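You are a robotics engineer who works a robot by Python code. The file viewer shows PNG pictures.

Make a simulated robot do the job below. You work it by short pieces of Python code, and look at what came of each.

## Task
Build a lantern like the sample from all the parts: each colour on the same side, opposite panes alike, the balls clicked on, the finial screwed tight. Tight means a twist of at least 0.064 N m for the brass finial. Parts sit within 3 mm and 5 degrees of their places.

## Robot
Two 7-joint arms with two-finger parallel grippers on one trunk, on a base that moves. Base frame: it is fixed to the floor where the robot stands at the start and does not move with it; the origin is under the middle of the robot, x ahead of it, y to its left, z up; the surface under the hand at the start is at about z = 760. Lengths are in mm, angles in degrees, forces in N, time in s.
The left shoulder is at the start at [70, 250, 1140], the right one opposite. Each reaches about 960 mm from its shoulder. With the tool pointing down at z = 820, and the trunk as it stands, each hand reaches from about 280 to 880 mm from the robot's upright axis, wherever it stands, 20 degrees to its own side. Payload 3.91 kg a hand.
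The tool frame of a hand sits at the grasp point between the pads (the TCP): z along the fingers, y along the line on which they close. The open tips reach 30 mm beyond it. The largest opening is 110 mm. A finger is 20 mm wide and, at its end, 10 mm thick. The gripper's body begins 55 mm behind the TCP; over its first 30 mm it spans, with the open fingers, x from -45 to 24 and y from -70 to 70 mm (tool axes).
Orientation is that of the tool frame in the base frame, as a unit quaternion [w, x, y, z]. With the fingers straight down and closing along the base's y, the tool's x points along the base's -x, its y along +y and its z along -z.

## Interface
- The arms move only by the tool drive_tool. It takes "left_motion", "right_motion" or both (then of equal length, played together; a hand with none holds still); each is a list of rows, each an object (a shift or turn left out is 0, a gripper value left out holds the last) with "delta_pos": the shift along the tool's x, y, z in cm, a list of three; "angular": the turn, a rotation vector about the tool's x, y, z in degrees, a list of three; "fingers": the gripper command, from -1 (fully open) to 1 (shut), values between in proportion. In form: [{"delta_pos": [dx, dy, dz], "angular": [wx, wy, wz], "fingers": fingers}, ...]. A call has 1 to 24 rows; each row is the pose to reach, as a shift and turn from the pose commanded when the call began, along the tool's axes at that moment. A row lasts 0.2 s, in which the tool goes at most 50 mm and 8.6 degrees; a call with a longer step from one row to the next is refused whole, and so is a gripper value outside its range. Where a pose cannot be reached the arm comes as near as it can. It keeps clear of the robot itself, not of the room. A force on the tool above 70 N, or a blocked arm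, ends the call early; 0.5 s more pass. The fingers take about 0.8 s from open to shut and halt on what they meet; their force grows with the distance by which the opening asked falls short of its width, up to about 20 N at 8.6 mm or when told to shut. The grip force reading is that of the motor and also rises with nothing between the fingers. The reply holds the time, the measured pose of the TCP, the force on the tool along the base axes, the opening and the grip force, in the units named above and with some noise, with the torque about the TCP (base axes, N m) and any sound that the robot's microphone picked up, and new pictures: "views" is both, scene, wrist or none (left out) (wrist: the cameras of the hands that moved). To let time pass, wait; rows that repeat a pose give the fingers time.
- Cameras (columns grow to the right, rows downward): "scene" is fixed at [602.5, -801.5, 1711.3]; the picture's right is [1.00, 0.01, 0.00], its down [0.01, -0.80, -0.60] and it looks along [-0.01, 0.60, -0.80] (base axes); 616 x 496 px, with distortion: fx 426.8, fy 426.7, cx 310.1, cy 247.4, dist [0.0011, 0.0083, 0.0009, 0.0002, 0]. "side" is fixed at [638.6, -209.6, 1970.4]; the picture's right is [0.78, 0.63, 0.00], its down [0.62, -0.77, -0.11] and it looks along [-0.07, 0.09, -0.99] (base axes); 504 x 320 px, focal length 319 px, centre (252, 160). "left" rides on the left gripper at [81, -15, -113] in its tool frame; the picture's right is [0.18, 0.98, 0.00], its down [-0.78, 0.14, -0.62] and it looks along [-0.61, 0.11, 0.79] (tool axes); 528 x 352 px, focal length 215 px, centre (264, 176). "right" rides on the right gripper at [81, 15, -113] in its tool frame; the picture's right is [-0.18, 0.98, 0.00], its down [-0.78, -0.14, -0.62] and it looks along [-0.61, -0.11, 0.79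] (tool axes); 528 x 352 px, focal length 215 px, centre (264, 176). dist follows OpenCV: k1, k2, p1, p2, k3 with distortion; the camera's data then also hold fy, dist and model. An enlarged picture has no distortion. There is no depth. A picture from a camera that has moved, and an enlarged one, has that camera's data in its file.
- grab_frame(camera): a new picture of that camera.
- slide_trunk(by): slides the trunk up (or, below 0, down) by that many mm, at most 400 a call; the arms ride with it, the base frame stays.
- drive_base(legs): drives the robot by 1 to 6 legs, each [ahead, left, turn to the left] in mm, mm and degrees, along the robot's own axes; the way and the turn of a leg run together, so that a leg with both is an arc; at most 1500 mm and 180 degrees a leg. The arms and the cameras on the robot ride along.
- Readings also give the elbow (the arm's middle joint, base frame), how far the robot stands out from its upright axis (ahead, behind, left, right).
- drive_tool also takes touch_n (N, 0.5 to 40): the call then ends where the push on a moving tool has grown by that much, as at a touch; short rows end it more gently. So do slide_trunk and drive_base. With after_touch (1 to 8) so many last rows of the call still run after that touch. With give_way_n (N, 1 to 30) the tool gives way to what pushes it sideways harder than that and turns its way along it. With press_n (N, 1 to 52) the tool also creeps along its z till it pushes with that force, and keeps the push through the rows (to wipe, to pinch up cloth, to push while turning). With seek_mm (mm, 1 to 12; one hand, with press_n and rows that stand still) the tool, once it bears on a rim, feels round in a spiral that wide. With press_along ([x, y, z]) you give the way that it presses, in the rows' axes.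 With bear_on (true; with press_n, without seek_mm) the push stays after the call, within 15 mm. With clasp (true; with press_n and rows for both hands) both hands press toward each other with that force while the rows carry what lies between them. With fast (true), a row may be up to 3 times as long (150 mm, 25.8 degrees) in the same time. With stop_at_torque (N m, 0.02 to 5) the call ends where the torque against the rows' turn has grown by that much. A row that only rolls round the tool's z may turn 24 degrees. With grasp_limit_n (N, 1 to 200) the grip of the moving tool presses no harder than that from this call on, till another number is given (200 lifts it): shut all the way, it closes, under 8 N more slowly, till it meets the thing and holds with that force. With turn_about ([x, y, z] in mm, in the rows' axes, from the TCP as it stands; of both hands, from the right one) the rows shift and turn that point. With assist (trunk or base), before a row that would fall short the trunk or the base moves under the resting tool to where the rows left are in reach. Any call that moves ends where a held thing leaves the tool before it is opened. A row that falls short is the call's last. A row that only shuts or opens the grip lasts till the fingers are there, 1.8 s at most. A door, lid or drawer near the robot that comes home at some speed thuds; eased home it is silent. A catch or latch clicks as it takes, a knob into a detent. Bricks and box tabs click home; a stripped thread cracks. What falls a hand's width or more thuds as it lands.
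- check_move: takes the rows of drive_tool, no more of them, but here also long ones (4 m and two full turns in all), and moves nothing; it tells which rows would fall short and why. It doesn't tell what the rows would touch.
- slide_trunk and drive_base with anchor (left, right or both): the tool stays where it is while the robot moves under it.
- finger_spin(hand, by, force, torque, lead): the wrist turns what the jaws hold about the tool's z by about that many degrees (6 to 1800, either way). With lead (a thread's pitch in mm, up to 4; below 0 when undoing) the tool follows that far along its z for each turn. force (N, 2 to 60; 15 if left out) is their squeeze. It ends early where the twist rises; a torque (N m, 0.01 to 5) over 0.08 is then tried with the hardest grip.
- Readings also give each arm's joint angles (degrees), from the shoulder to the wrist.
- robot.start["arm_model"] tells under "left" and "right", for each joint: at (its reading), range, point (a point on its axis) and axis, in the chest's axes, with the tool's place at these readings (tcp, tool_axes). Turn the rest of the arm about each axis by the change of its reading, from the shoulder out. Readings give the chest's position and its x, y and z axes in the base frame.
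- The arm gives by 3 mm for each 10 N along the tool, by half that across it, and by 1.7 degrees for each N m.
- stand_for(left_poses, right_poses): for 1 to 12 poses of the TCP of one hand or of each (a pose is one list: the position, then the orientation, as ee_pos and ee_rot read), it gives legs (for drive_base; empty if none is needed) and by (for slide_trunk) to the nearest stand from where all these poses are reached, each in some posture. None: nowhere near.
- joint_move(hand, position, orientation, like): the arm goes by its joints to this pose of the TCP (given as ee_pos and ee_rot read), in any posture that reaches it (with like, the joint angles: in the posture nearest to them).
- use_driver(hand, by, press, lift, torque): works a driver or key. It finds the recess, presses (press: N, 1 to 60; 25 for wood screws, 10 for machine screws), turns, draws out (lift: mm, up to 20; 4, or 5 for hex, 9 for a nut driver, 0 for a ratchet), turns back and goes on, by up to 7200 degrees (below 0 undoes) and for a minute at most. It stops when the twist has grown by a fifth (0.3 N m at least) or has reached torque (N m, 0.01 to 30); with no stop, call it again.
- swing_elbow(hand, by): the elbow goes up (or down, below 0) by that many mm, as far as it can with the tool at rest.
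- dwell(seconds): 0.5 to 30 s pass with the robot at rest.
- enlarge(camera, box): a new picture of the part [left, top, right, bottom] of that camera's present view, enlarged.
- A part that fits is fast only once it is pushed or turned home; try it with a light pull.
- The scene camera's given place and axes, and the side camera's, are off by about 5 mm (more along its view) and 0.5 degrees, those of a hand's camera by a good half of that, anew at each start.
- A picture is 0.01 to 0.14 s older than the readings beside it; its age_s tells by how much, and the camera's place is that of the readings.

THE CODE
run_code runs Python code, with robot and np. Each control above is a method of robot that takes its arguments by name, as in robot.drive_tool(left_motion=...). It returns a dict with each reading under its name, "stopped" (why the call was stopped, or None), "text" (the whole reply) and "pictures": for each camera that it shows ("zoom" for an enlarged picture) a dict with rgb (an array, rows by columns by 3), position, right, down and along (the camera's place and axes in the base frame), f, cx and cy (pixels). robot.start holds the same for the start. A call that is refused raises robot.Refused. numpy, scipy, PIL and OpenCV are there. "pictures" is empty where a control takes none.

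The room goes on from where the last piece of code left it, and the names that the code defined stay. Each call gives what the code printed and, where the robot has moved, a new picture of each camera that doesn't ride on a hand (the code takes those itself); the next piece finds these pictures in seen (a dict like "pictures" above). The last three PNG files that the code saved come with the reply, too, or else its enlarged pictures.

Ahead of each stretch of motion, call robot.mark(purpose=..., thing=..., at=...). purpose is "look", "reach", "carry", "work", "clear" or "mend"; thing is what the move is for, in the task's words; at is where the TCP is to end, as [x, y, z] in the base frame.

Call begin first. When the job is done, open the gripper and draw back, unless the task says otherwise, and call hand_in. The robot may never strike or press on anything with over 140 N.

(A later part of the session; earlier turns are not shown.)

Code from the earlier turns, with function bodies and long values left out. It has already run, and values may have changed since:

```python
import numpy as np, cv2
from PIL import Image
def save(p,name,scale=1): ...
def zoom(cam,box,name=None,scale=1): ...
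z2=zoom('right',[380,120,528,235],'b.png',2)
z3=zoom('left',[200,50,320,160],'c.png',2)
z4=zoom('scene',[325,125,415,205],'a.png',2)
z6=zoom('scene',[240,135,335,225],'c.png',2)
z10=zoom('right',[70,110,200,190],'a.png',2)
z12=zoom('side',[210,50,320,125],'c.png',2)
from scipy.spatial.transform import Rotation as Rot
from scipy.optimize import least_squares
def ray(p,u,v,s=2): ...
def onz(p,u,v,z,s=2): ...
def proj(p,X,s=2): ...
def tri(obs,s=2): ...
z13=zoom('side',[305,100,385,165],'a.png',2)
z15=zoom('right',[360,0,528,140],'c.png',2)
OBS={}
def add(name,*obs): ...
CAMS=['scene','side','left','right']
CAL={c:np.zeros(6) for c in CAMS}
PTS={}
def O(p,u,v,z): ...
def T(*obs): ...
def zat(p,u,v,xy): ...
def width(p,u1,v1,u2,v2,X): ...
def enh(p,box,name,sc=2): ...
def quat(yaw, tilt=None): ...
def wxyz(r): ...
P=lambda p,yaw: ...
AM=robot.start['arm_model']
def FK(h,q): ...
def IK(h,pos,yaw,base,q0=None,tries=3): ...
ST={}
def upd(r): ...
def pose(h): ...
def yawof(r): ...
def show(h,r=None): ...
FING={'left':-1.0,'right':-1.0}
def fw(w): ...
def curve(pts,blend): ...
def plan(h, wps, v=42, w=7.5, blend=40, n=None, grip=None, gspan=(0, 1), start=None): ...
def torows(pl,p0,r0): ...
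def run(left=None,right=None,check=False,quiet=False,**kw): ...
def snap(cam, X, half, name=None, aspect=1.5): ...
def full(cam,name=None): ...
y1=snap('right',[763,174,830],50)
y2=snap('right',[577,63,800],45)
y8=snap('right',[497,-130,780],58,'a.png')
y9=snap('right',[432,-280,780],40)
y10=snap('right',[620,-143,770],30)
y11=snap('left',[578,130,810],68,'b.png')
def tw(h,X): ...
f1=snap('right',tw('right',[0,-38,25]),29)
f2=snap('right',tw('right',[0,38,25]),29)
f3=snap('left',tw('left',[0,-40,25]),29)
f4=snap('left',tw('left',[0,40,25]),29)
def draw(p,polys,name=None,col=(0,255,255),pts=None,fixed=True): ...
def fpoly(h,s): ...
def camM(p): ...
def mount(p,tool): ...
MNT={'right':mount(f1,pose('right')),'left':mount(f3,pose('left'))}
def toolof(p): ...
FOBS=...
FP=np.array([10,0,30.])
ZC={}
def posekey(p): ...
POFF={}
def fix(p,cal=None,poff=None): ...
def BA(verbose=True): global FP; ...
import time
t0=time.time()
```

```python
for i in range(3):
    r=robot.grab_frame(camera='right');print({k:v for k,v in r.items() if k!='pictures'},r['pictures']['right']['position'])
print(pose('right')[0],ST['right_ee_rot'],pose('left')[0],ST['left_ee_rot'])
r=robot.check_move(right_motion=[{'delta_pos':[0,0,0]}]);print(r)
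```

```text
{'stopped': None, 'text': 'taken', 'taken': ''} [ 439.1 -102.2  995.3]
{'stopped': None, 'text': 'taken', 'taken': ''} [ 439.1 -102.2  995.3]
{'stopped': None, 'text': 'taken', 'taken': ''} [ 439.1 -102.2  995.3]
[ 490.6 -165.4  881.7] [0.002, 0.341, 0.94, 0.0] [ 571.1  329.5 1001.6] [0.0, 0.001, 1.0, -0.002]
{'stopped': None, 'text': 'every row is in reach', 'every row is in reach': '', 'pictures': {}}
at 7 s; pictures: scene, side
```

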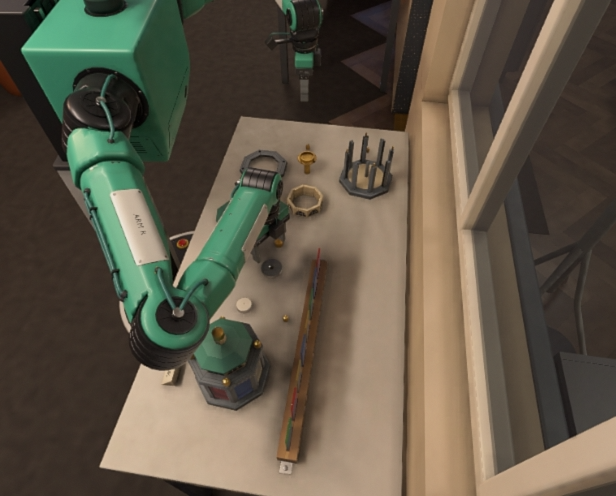

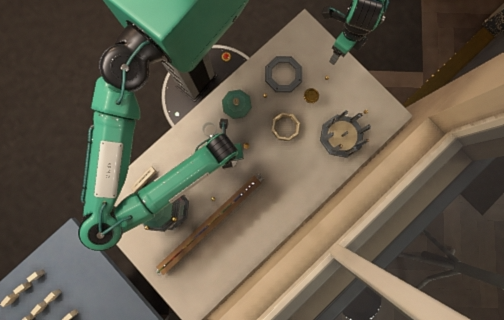

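```python
def nomM(s,tilt=38.0,az=10.35):
    t,a=np.radians([tilt,az*s]);al=np.array([-np.sin(t)*np.cos(a),-np.sin(t)*np.sin(a),np.cos(t)]);ri=np.array([-np.sin(a),np.cos(a),0]);return np.stack([ri,np.cross(al,ri),al],1)
MNT={'right':(np.array([81,14.8,-113.]),nomM(1)),'left':(np.array([81,-14.8,-113.]),nomM(-1))}
print(MNT['right'][1].T)
def rpose(h):
    q=ST[h+'_ee_rot'];return np.array(ST[h+'_ee_pos'],float),Rot.from_quat([q[1],q[2],q[3],q[0]])
_PC={};LOG=[]
def pose(h):
    if h not in _PC:
        p=robot.grab_frame(camera=h)['pictures'][h];p['cam']=h;_PC[h]=toolof(p)
        a,b=rpose(h);t,r=_PC[h];LOG.append((h,r.inv().apply(a-t),np.degrees((r.inv()*b).as_rotvec())))
    return _PC[h]
def upd(r):
    _PC.clear()
    for k,v in r.items():
        if k not in('pictures','arm_model'): ST[k]=v
    return r
show('right');show('left');print(LOG)
FOBS=[o for o in FOBS if not(o[0] is y1 and o[3]==-1) and not (o[0] is f2 and o[3]==-1)]
BA(['pin','disc','cpin','cup','c','wick'])
```

```text
[[-0.18  0.98  0.  ]
 [-0.78 -0.14 -0.62]
 [-0.61 -0.11  0.79]]
right t 6.6 p [ 491.97 -165.75  882.54] yaw 140.0 lean [ 0.15 -0.09] F [-0.2, -0.8, -0.7] Tq [-0.01, 0.02, 0.02] w 76.2 gf 0.0 j [  64.   63.  -90.  138. -116.   83.  -64.] stop None
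left t 6.6 p [ 569.52  328.3  1000.11] yaw 179.7 lean [-0.17 -0.17] F [0.2, 0.5, -1.1] Tq [-0.03, 0.02, -0.03] w 79.9 gf 0.0 j [ 84.  60. -87. 130.  86. -90.  69.] stop None
[('right', array([ 1.28, -0.62,  0.83]), array([-0.05, -0.04, -0.08])), ('left', array([-1.57,  1.2 , -1.5 ]), array([ 0.06, -0.17, -0.14]))]
scene [ 1.87 -0.4  10.11 -0.26 -0.22 -0.05] [1.65 1.97 1.75 0.1  0.08 0.08]
side [ 1.4  -1.15  8.65 -0.15 -0.18 -0.31] [2.59 2.11 1.6  0.11 0.13 0.07]
left [ 3.05 -2.26  4.62 -0.07  0.05 -0.08] [0.39 0.6  1.06 0.13 0.13 0.07]
right [ 0.39 -5.14 -1.46 -0.13  0.01  0.04] [0.28 0.55 1.   0.09 0.08 0.06]
FP [ 9.61  0.75 29.33] finger res mm [0.19 0.21 0.13 0.14 0.24 0.12 0.2  0.24 0.11 0.16 0.08 0.14 0.1 ]
left [ 488.8  314.2 1113.4] [-0.02  0.31  0.05 -0.07  0.01 -0.06]
left [ 600.6  167.5 1242.8] [-0.02 -0.09 -0.1   0.04 -0.    0.01]
right [ 376.5 -193.7 1210.6] [-0.08 -0.11 -0.27  0.03  0.03  0.01]
right [ 439.1 -102.2  995.3] [-0.05 -0.09  0.06  0.01 -0.01 -0.01]
right [ 510.6 -113.  1290.5] [ 0.07  0.04  0.24 -0.04 -0.02 -0.02]
pinA [694.63 170.01 890.69] [0.74 0.55 1.46] [0.8 0.9 1.4 0.3 0.6]
pinB [768.21 110.39 889.83] [0.82 0.56 1.43] [0.9 0.8 0.5 0.8 1.4]
pinC [827.51 183.77 890.06] [0.96 0.66 1.53] [0.7 0.9 0.6 0.8 1.3]
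pinD [754.29 243.26 890.63] [0.89 0.71 1.59] [0.9 1.4 1.6 0.8 2.6]
cA [677.64 168.36 762.22] [0.79 0.59 1.57] [1.1 0.9 0.6 0.2 1.4 0.8 0.9]
cAB [708.35 111.33 762.56] [0.82 0.67 1.64] [1.2 1.  5.2 1.5 0.8]
cB [770.02  93.19 762.44] [0.89 0.75 1.7 ] [1.5 1.5 0.6 0.7]
cBC [828.16 128.17 757.54] [1.08 1.56 2.31] [2.7 4.3]
disc [ 490.4  -163.05  769.86] [0.54 0.48 1.35] [0.6 0.2 0.9 0.1]
wick [ 430.57 -277.72  777.01] [0.53 0.6  1.21] [0.3 0.8 0.7 0.6]
cpin [760.79 176.81 838.47] [0.88 0.68 1.6 ] [1.8 2.2 1.9 0.8 3.8]
cup [577.18 210.03 827.55] [0.69 0.48 1.45] [3.9 0.7 1.9 1. ]
at 7 s; pictures: none, as the robot has not moved
```

```python
robot.mark(purpose='reach',thing='steel disc',at=[490.4,-163,793.5])
r=upd(robot.slide_trunk(by=70,anchor='both'));show('right');show('left');print(ST['right_elbow'],ST['chest position'])
def links(h):
    c=np.array(ST['chest position']);A=np.array(ST['chest axes']).T;q=ST[h+'_joint angles'];m=AM[h];Rm=np.eye(3);t=np.zeros(3);out=[]
    for i in range(7):
        a=np.array(m['axis'][i]);a=a/np.linalg.norm(a);p=np.array(m['point'][i]);out.append(c+A@(Rm@p+t))
        Ri=Rot.from_rotvec(a*np.radians(q[i]-m['at'][i])).as_matrix();t=Rm@(p-Ri@p)+t;Rm=Rm@Ri
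    return np.array(out)
def clear(h,X=(423,-447,993)):
    Lk=links(h);X=np.array(X);d=[]
    for a,b in zip(Lk[2:6],Lk[3:7]):
        t=np.clip((X-a)@(b-a)/((b-a)@(b-a)),0,1);d.append(np.linalg.norm(a+t*(b-a)-X))
    return np.round(d)
print(links('right'),clear('right'))
```

```text
right t 8.3 p [ 492.2  -164.83  881.24] yaw 140.2 lean [ 0.19 -0.14] F [0.5, 0.3, -0.2] Tq [0.03, -0.01, 0.02] w 76.2 gf 0.0 j [  57.   60.  -95.  131. -126.   77.  -64.] stop None
left t 8.3 p [570.19 328.1  998.97] yaw 179.7 lean [-0.2  -0.21] F [-0.7, 0.4, 1.1] Tq [0.03, 0.01, 0.01] w 79.9 gf 0.0 j [ 77.  60. -92. 128.  77. -84.  69.] stop None
[385.4, -506.5, 1167.5] [138.4, 81.2, 1286.0]
[[ 203.76  -92.7  1286.5 ]
 [ 203.87 -168.3  1286.51]
 [ 253.84 -272.63 1254.42]
 [ 384.01 -506.06 1168.69]
 [ 427.2  -400.74 1130.35]
 [ 486.42 -163.12 1072.63]
 [ 486.92 -163.25 1017.63]] [189. 145. 145. 292.]
at 8 s; pictures: scene, side
```

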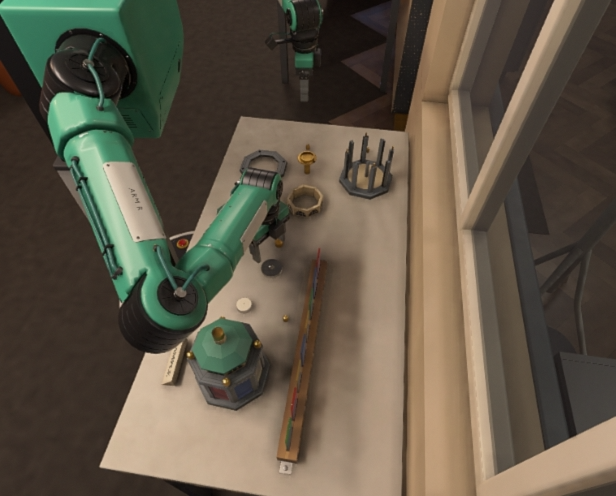

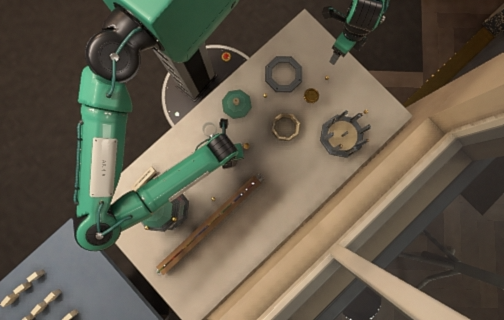

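```python
r=run(right=plan('right',[([490.4,-163.05,794.0],140)],v=30));print(clear('right'))
y12=snap('right',[490.4,-163,770],62,'a.png')
def circ(c,rad,n=64): a=np.linspace(0,2*np.pi,n+1);return np.array(c)+rad*np.stack([np.cos(a),np.sin(a),0*a],1)
draw(y12,[circ(PTS['disc'],28),circ(PTS['disc'],6.5)]+fpoly('right',1)+fpoly('right',-1),'b.png');
```

```text
right t 9.7 p [ 490.06 -161.38  793.8 ] yaw 140.0 lean [0.09 0.34] F [0.0, 1.1, -0.5] Tq [0.0, -0.01, 0.0] w 76.2 gf 0.0 j [  50.   56.  -98.  122. -133.   69.  -65.] stop None
["right joints allow a turn about the tool's z of: [290.0, -130.0]"]
[148.  99. 100. 291.]
at 10 s; pictures: scene, side, a.png, b.png
```

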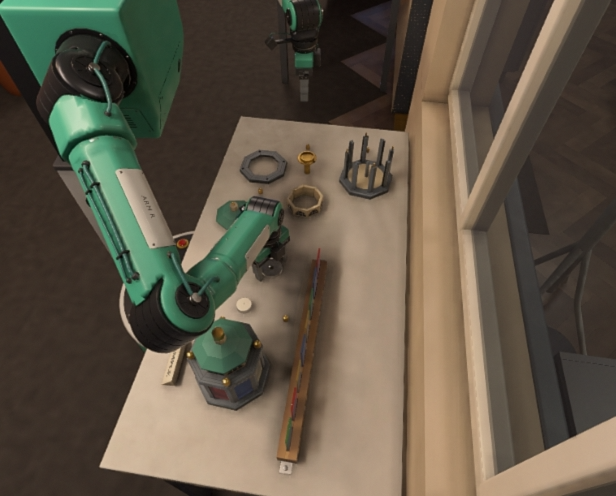

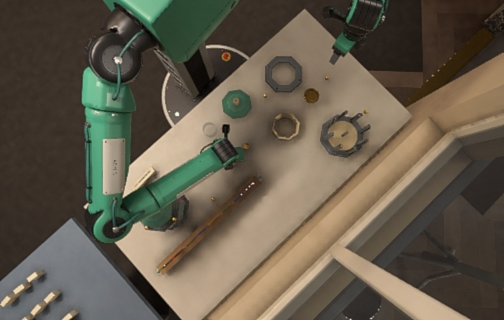

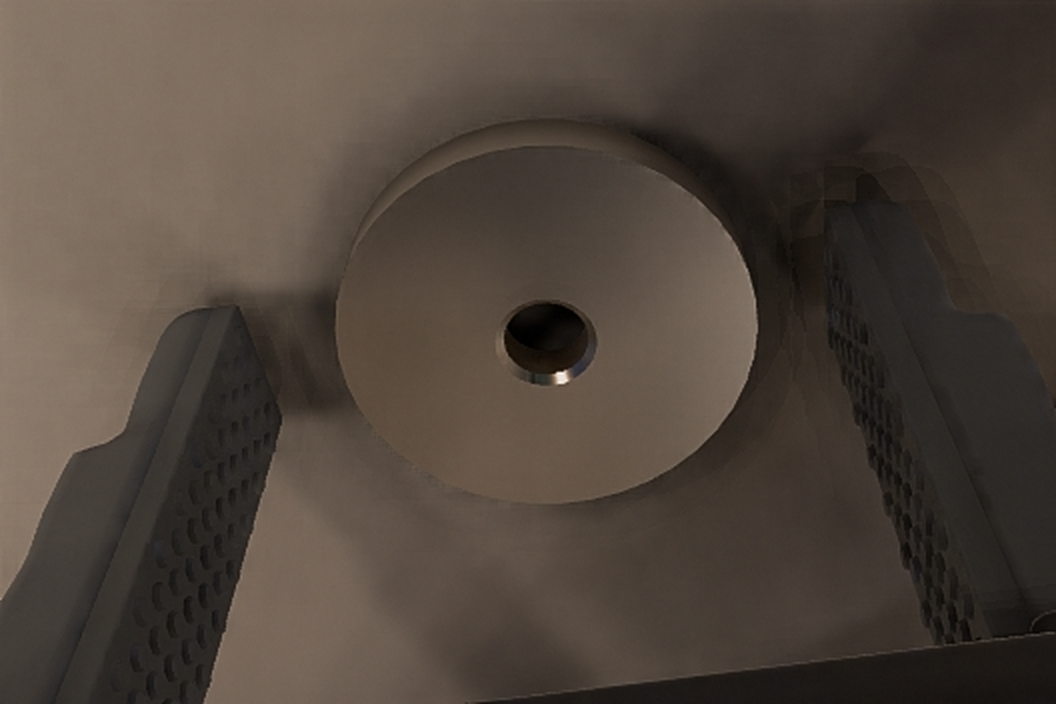

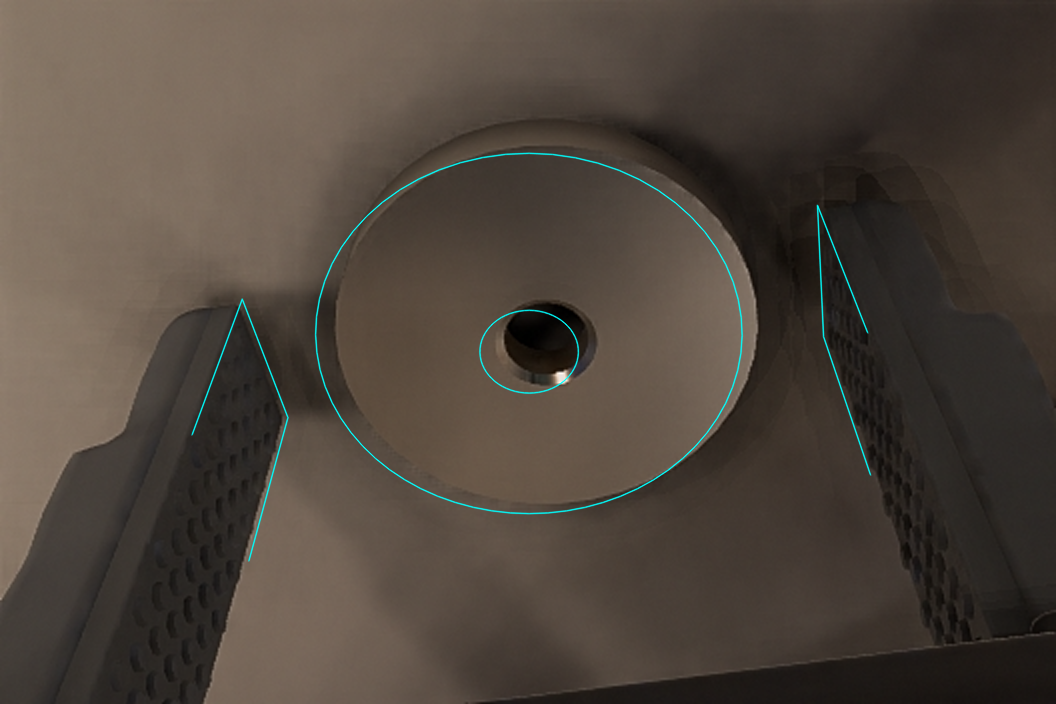

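```python
print(rpose('right')[0],pose('right')[0])
for i in range(4):
    r=upd(robot.dwell(seconds=0.5));a,b=rpose('right');t,q=pose('right')
    print(a,t,np.degrees(b.as_matrix()[:2,2]),np.degrees(q.as_matrix()[:2,2]),round(yawof(b),2),round(yawof(q),2),ST['right_joint angles'],ST['chest position'],'|',rpose('left')[0],pose('left')[0])
z=zoom('right',[200,120,320,200]);print(z['position'],full('right')['position'])
```

```text
[ 488.3 -162.8  793.7] [ 490.06 -161.38  793.8 ]
[ 488.5 -162.7  794.1] [ 490.21 -161.33  794.2 ] [-0.03  0.25] [0.12 0.37] 140.01 140.04 [49.6, 56.1, -97.8, 121.6, -133.3, 69.0, -64.6] [138.3, 81.3, 1286.0] | [ 569.6  330.4 1000.3] [569.91 328.21 999.18]
[ 488.5 -162.7  794.2] [ 490.31 -161.34  794.2 ] [-0.03  0.25] [0.12 0.37] 140.01 140.04 [49.6, 56.2, -97.8, 121.6, -133.3, 69.0, -64.6] [138.3, 81.3, 1286.0] | [ 569.7  330.4 1000.3] [570.01 328.2  999.18]
[ 488.5 -162.7  794.2] [ 490.31 -161.44  794.2 ] [-0.03  0.25] [0.12 0.37] 140.01 140.04 [49.6, 56.2, -97.8, 121.6, -133.3, 69.0, -64.6] [138.3, 81.3, 1286.0] | [ 569.7  330.4 1000.3] [570.02 328.2  999.19]
[ 488.5 -162.7  794.2] [ 490.31 -161.33  794.2 ] [-0.03  0.25] [0.12 0.37] 140.01 140.04 [49.6, 56.2, -97.8, 121.6, -133.3, 69.0, -64.6] [138.3, 81.3, 1286.0] | [ 569.7  330.4 1000.3] [570.01 328.2  999.18]
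[437.5 -98.7 907.5] [437.5 -98.7 907.5]
at 12 s; pictures: scene, side, 095_zoom.png
```

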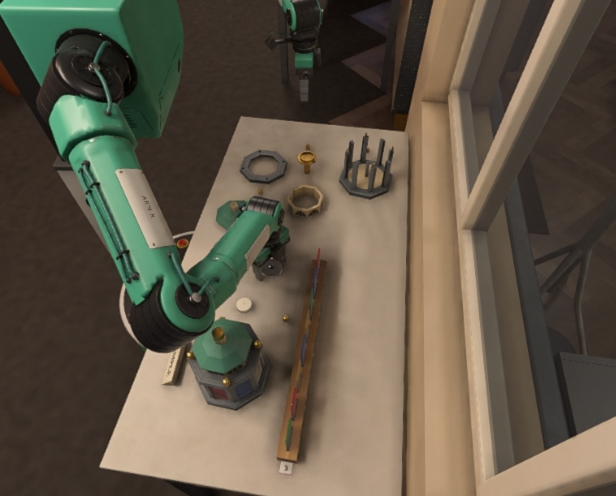

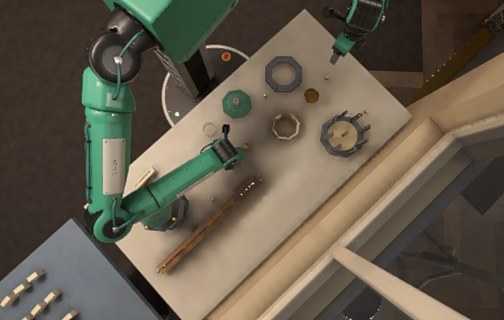

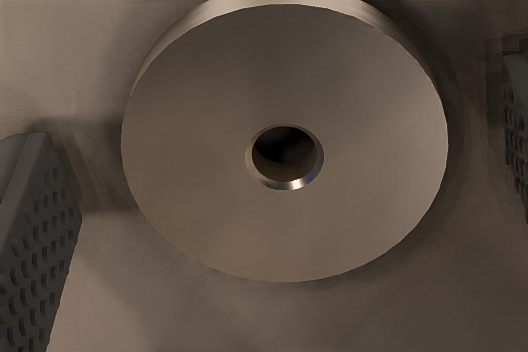

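```python
for l in LOG: print(l)
n11=snap('left',[578,130,810],68)
def track(p,q,uvs,X=None,win=21):
    a=cv2.cvtColor(np.ascontiguousarray(p['rgb']),cv2.COLOR_RGB2GRAY);b=cv2.cvtColor(np.ascontiguousarray(q['rgb']),cv2.COLOR_RGB2GRAY)
    p0=np.float32(uvs).reshape(-1,1,2)/2
    p1,st,er=cv2.calcOpticalFlowPyrLK(a,b,p0,None,winSize=(win,win),maxLevel=2);return p1.reshape(-1,2)*2
def camfrom(h,t,r,like):
    q=dict(like);M=r.as_matrix()@MNT[h][1];q['position']=t+r.apply(MNT[h][0]);q['right'],q['down'],q['along']=M.T;q['_M']=M;return q
names=['g2','g3','g4','g5','g6','g1','h1','cA']
uv0=np.array([[ (u,v) for p,u,v in OBS[n] if p is y11][0] for n in names],float);X=np.array([PTS[n] for n in names])
uv1=track(y11,n11,uv0)
print('obs',(uv1-uv0).T)
print('cam',(proj(fix(n11,None,{}),X)-proj(fix(y11,None,{}),X)).T)
q=[0.0,0.001,1.0,-0.002];ra=camfrom('left',np.array([571.1,329.5,1001.6]),Rot.from_quat([q[1],q[2],q[3],q[0]]),y11);rb=camfrom('left',*rpose('left'),n11)
print('tcp',(proj(fix(rb,None,{}),X)-proj(fix(ra,None,{}),X)).T, ST['left_ee_rot'])
print(y11['f'],y11['cx'],y11['cy'],n11['f'],n11['cx'],n11['cy'])
```

```text
('right', array([ 1.28, -0.62,  0.83]), array([-0.05, -0.04, -0.08]))
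('left', array([-1.57,  1.2 , -1.5 ]), array([ 0.06, -0.17, -0.14]))
('right', array([0.86, 0.24, 1.13]), array([ 0.04, -0.01,  0.04]))
('left', array([ 0.41,  2.29, -1.14]), array([ 0.01, -0.2 , -0.22]))
('right', array([ 0.44, -2.22,  0.09]), array([0.14, 0.03, 0.03]))
('right', array([ 0.43, -2.15,  0.08]), array([0.18, 0.03, 0.03]))
('left', array([ 0.33,  2.18, -1.12]), array([ 0.02, -0.19, -0.22]))
('right', array([ 0.51, -2.21, -0.01]), array([0.18, 0.04, 0.02]))
('left', array([ 0.33,  2.19, -1.13]), array([ 0.01, -0.19, -0.22]))
('right', array([ 0.58, -2.13, -0.01]), array([0.18, 0.04, 0.02]))
('left', array([ 0.34,  2.2 , -1.12]), array([ 0.01, -0.18, -0.22]))
('right', array([ 0.51, -2.21, -0.01]), array([0.18, 0.04, 0.02]))
('left', array([ 0.33,  2.19, -1.12]), array([ 0.01, -0.19, -0.22]))
obs [[ 12.32  19.93  20.96  21.49  52.75 -79.73  21.36  20.57]
 [ 15.19   0.41   0.48   1.09   3.8  -27.97   0.98   0.2 ]]
cam [[19.51 19.83 19.82 19.57 19.08 18.91 20.52 20.86]
 [ 0.02  0.48  0.77  0.84  0.64 -0.4  -1.54  0.72]]
tcp [[15.06 15.48 15.52 15.19 14.56 14.38 15.48 16.78]
 [ 6.54  6.19  6.07  6.21  6.57  6.93  6.5   5.07]] [0.0, 0.001, 1.0, -0.002]
555.8 665.2 455.5 555.8 675.5 455.5
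at 12 s; pictures: 099_zoom.png
```

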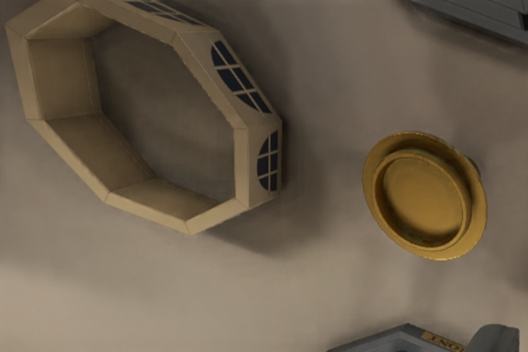

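```python
y13=snap('right',[490.4,-163,770],62);print(y13['age_s'],y12['age_s'],y8['age_s'],y8['position'],y13['position'])
draw(y13,[circ(PTS['disc'],28),circ(PTS['disc'],6.5)]+fpoly('right',1)+fpoly('right',-1),'a.png');
y14=full('right');draw(y14,[],'b.png',pts=list(PTS.values()));
print(y13['cx'],y12['cx'],y13['cy'],y12['cy'])
```

```text
0.103 0.122 0.111 [ 439.1 -102.2  995.3] [437.5 -98.7 907.5]
269.7 269.7 227.1 227.1
at 12 s; pictures: a.png, b.png
```

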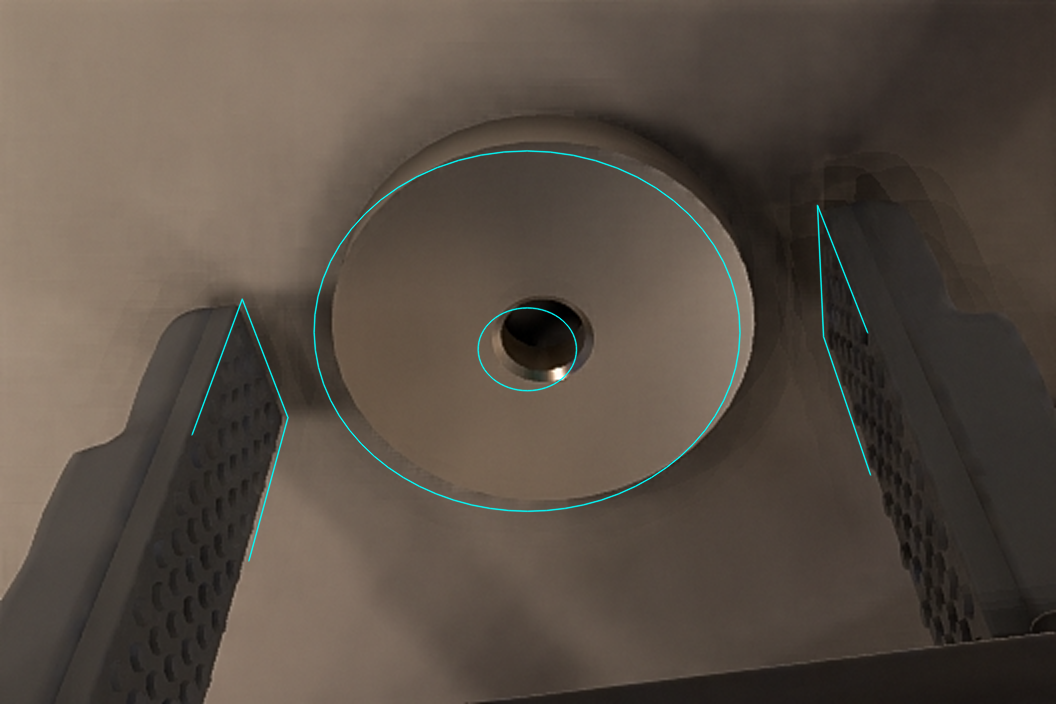

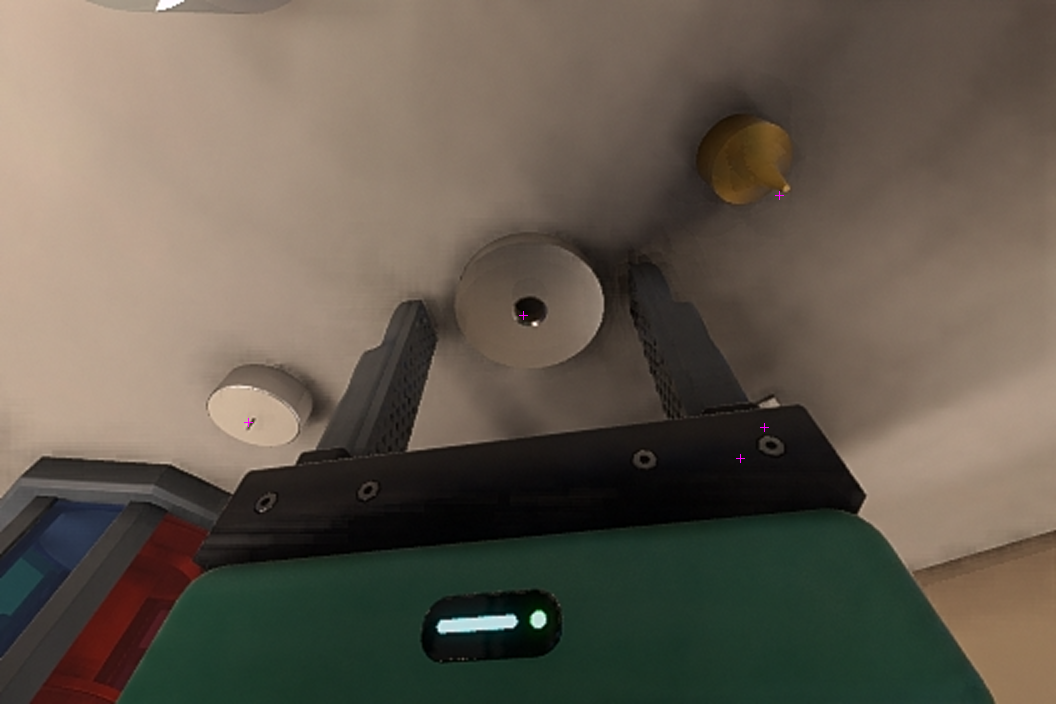

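```python
def grip(h,w,**kw):
    f=fw(w);r=upd(robot.drive_tool(**{h+'_motion':[{'fingers':f}]},**kw));FING[h]=f;show(h);return r
def intool(h,X): p,r=pose(h);return r.inv().apply(np.array(X)-p)
print('disc in tool',intool('right',O(y13,543,338,769.9)))
grip('right',0)
FC=np.array([761.1,176.85]);FA=185.9
robot.mark(purpose='carry',thing='steel disc',at=[761,177,845])
p,_=pose('right')
pr=plan('right',[([p[0],p[1],915],'h'),([FC[0]-20,FC[1]-25,975],163.4),([FC[0],FC[1],940],None)],blend=70)
run(right=pr,check=True)
r=run(right=pr)
y15=full('right','a.png');y16=snap('right',[*FC,850],110,'b.png');y17=snap('scene',[*FC,870],45,'c.png')
```

```text
disc in tool [ 0.3   0.98 24.31]
right t 12.8 p [ 488.95 -162.8   794.2 ] yaw 140.1 lean [-0.15  0.05] F [1.0, -0.4, 2.1] Tq [-0.06, -0.03, 0.0] w 53.4 gf 19.8 j [  50.   56.  -98.  122. -133.   69.  -65.] stop None
15 rows: every row is in reach
right t 16.2 p [762.22 176.16 941.15] yaw 163.2 lean [0.19 0.14] F [-0.2, 0.3, 0.1] Tq [-0.01, -0.02, 0.0] w 53.4 gf 20.1 j [  73.    1.  -88.   66. -106.   84.  -97.] stop None
["right joints allow a turn about the tool's z of: [290.0, -70.0]"]
at 16 s; pictures: scene, side, a.png, b.png, c.png
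```

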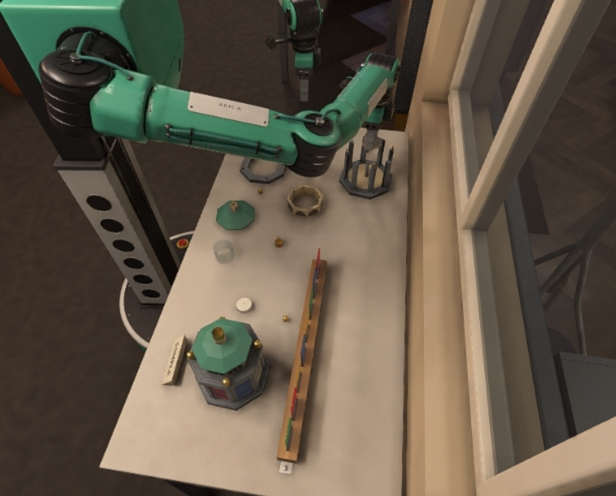

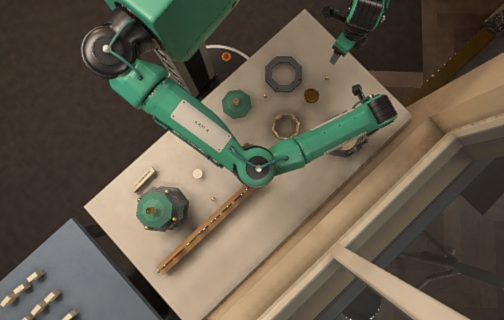

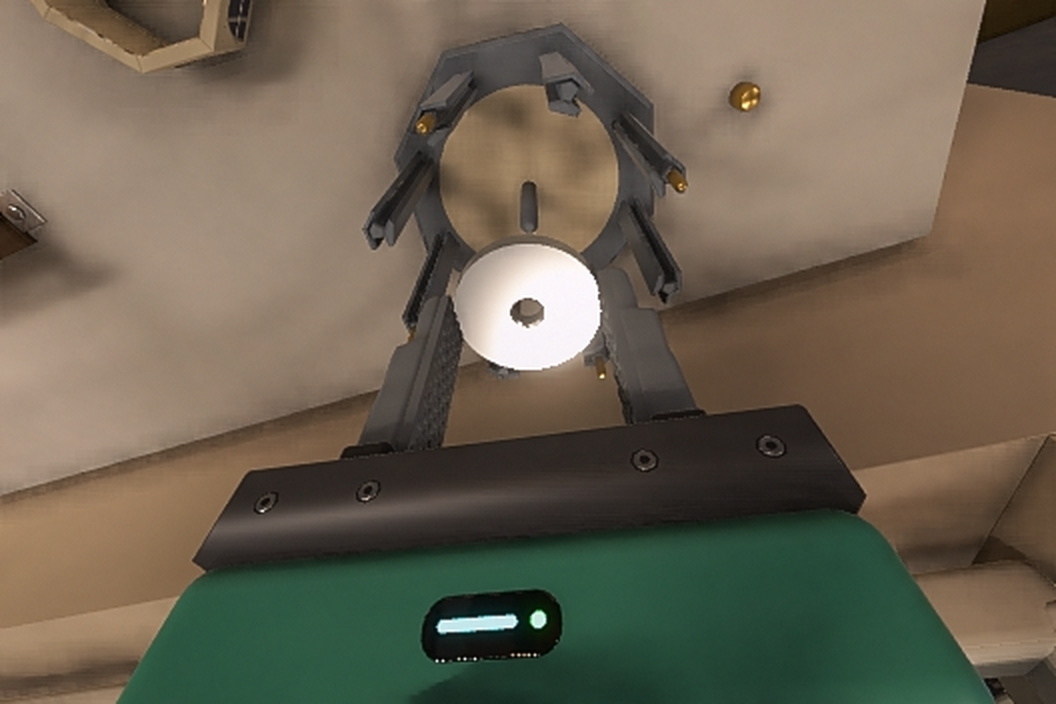

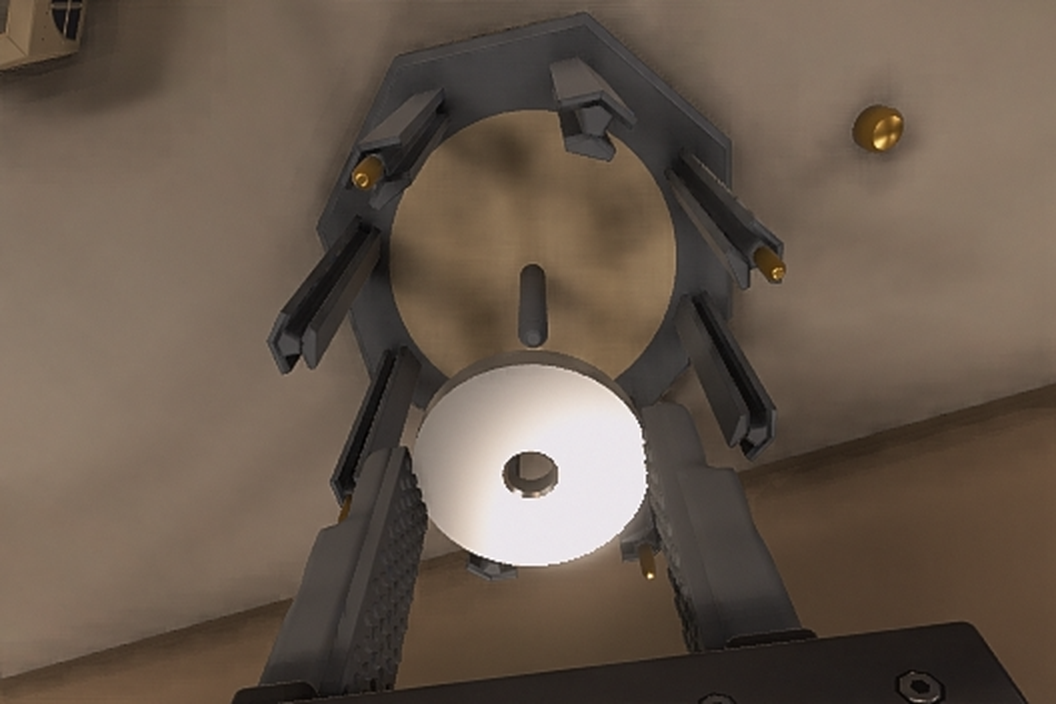

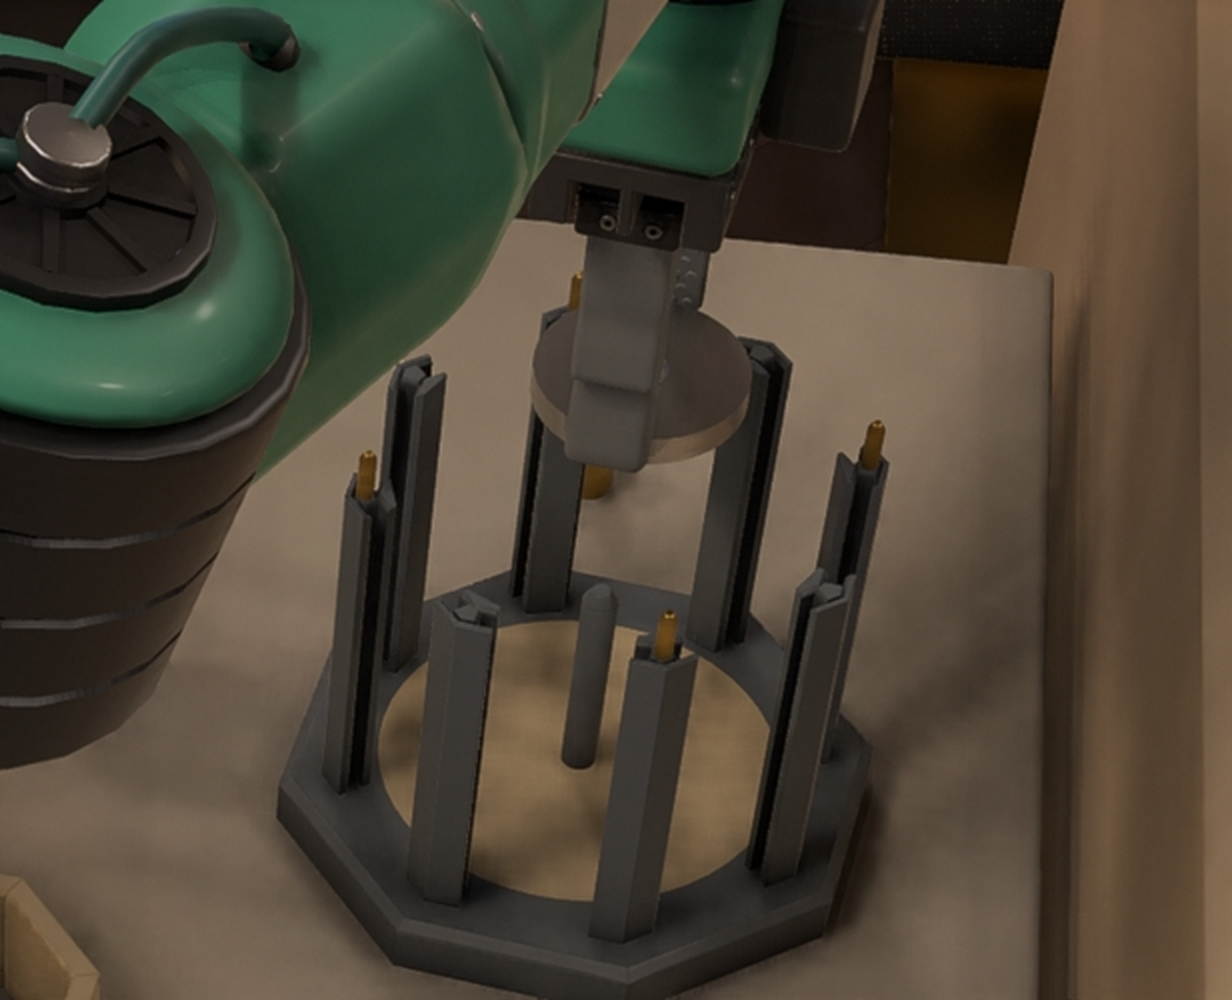

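```python
for l in LOG[-3:]: print(l)
def fpt(ang,rad,z): a=np.radians(ang);return np.array([FC[0]+rad*np.cos(a),FC[1]+rad*np.sin(a),z])
u1=snap('right',fpt(FA-45,66,850),30,'a.png');u2=snap('right',fpt(FA,66,860),30,'b.png');u3=snap('right',fpt(FA-90,66,870),30,'c.png')
u4=snap('right',fpt(FA+45,66,850),30);u5=snap('right',fpt(FA-135,66,850),30);u6=snap('right',[*FC,800],50);u7=snap('right',tw('right',[0,0,25]),42)
```

```text
('left', array([ 0.33,  2.19, -1.12]), array([ 0.01, -0.19, -0.22]))
('right', array([ 0.65,  1.94, -0.9 ]), array([-0.09,  0.1 ,  0.1 ]))
('right', array([0.72, 0.24, 0.75]), array([ 0.15, -0.09,  0.09]))
at 16 s; pictures: a.png, b.png, c.png
```

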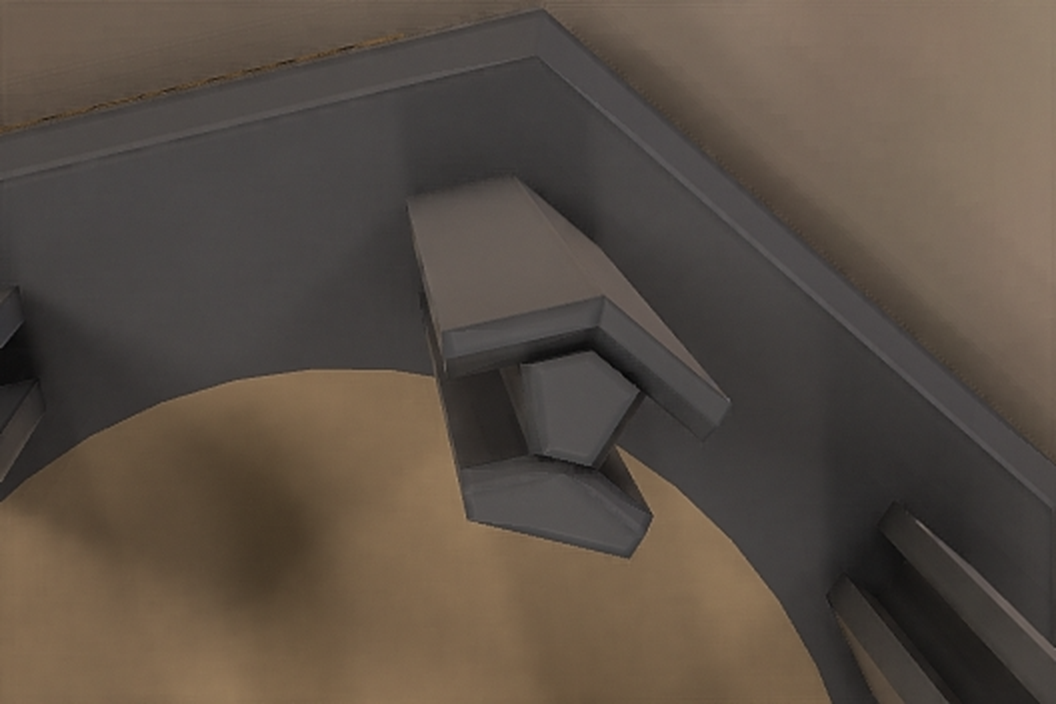

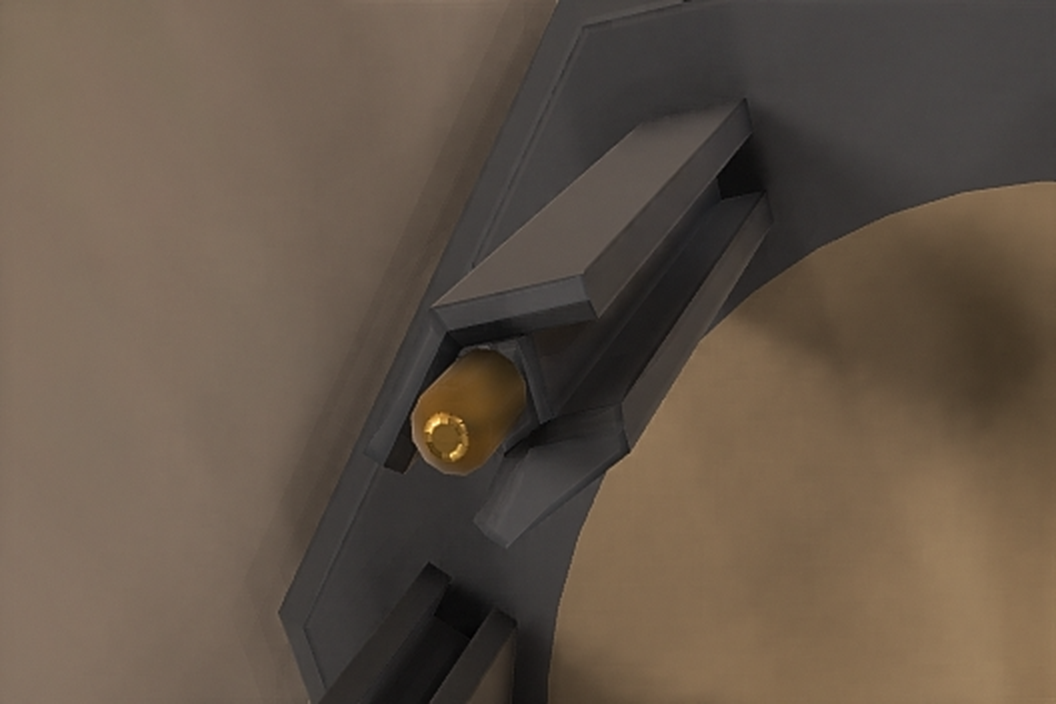

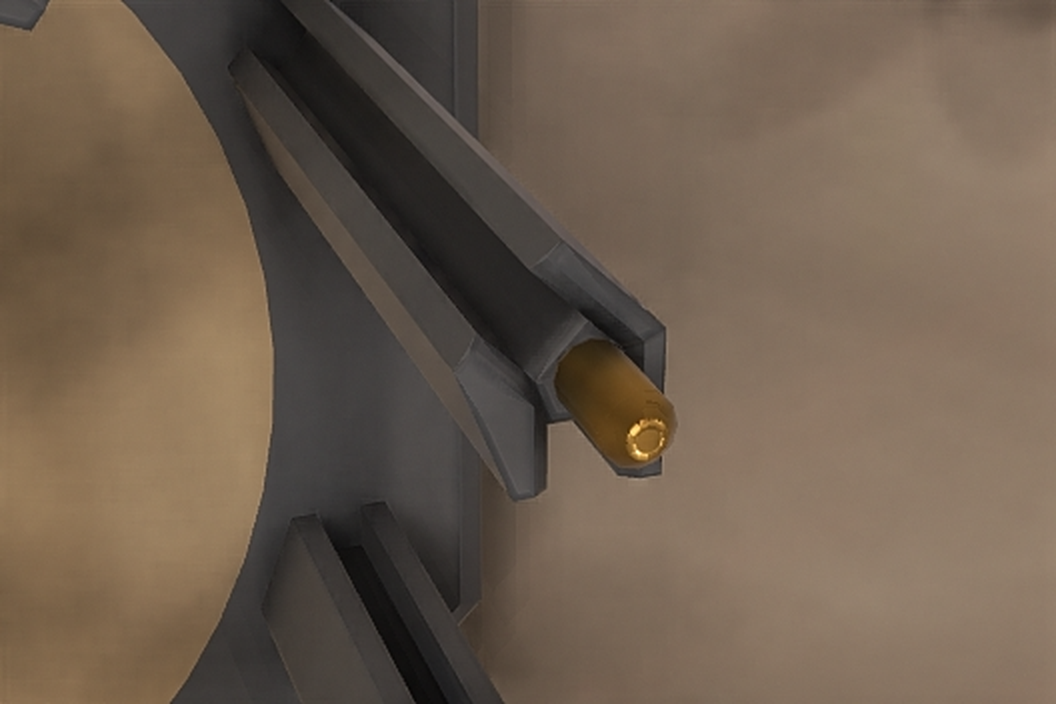

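```python
save(u4,'a.png',2);save(u6,'b.png',2);save(u7,'c.png',2)
```

```text
at 16 s; pictures: a.png, b.png, c.png
```

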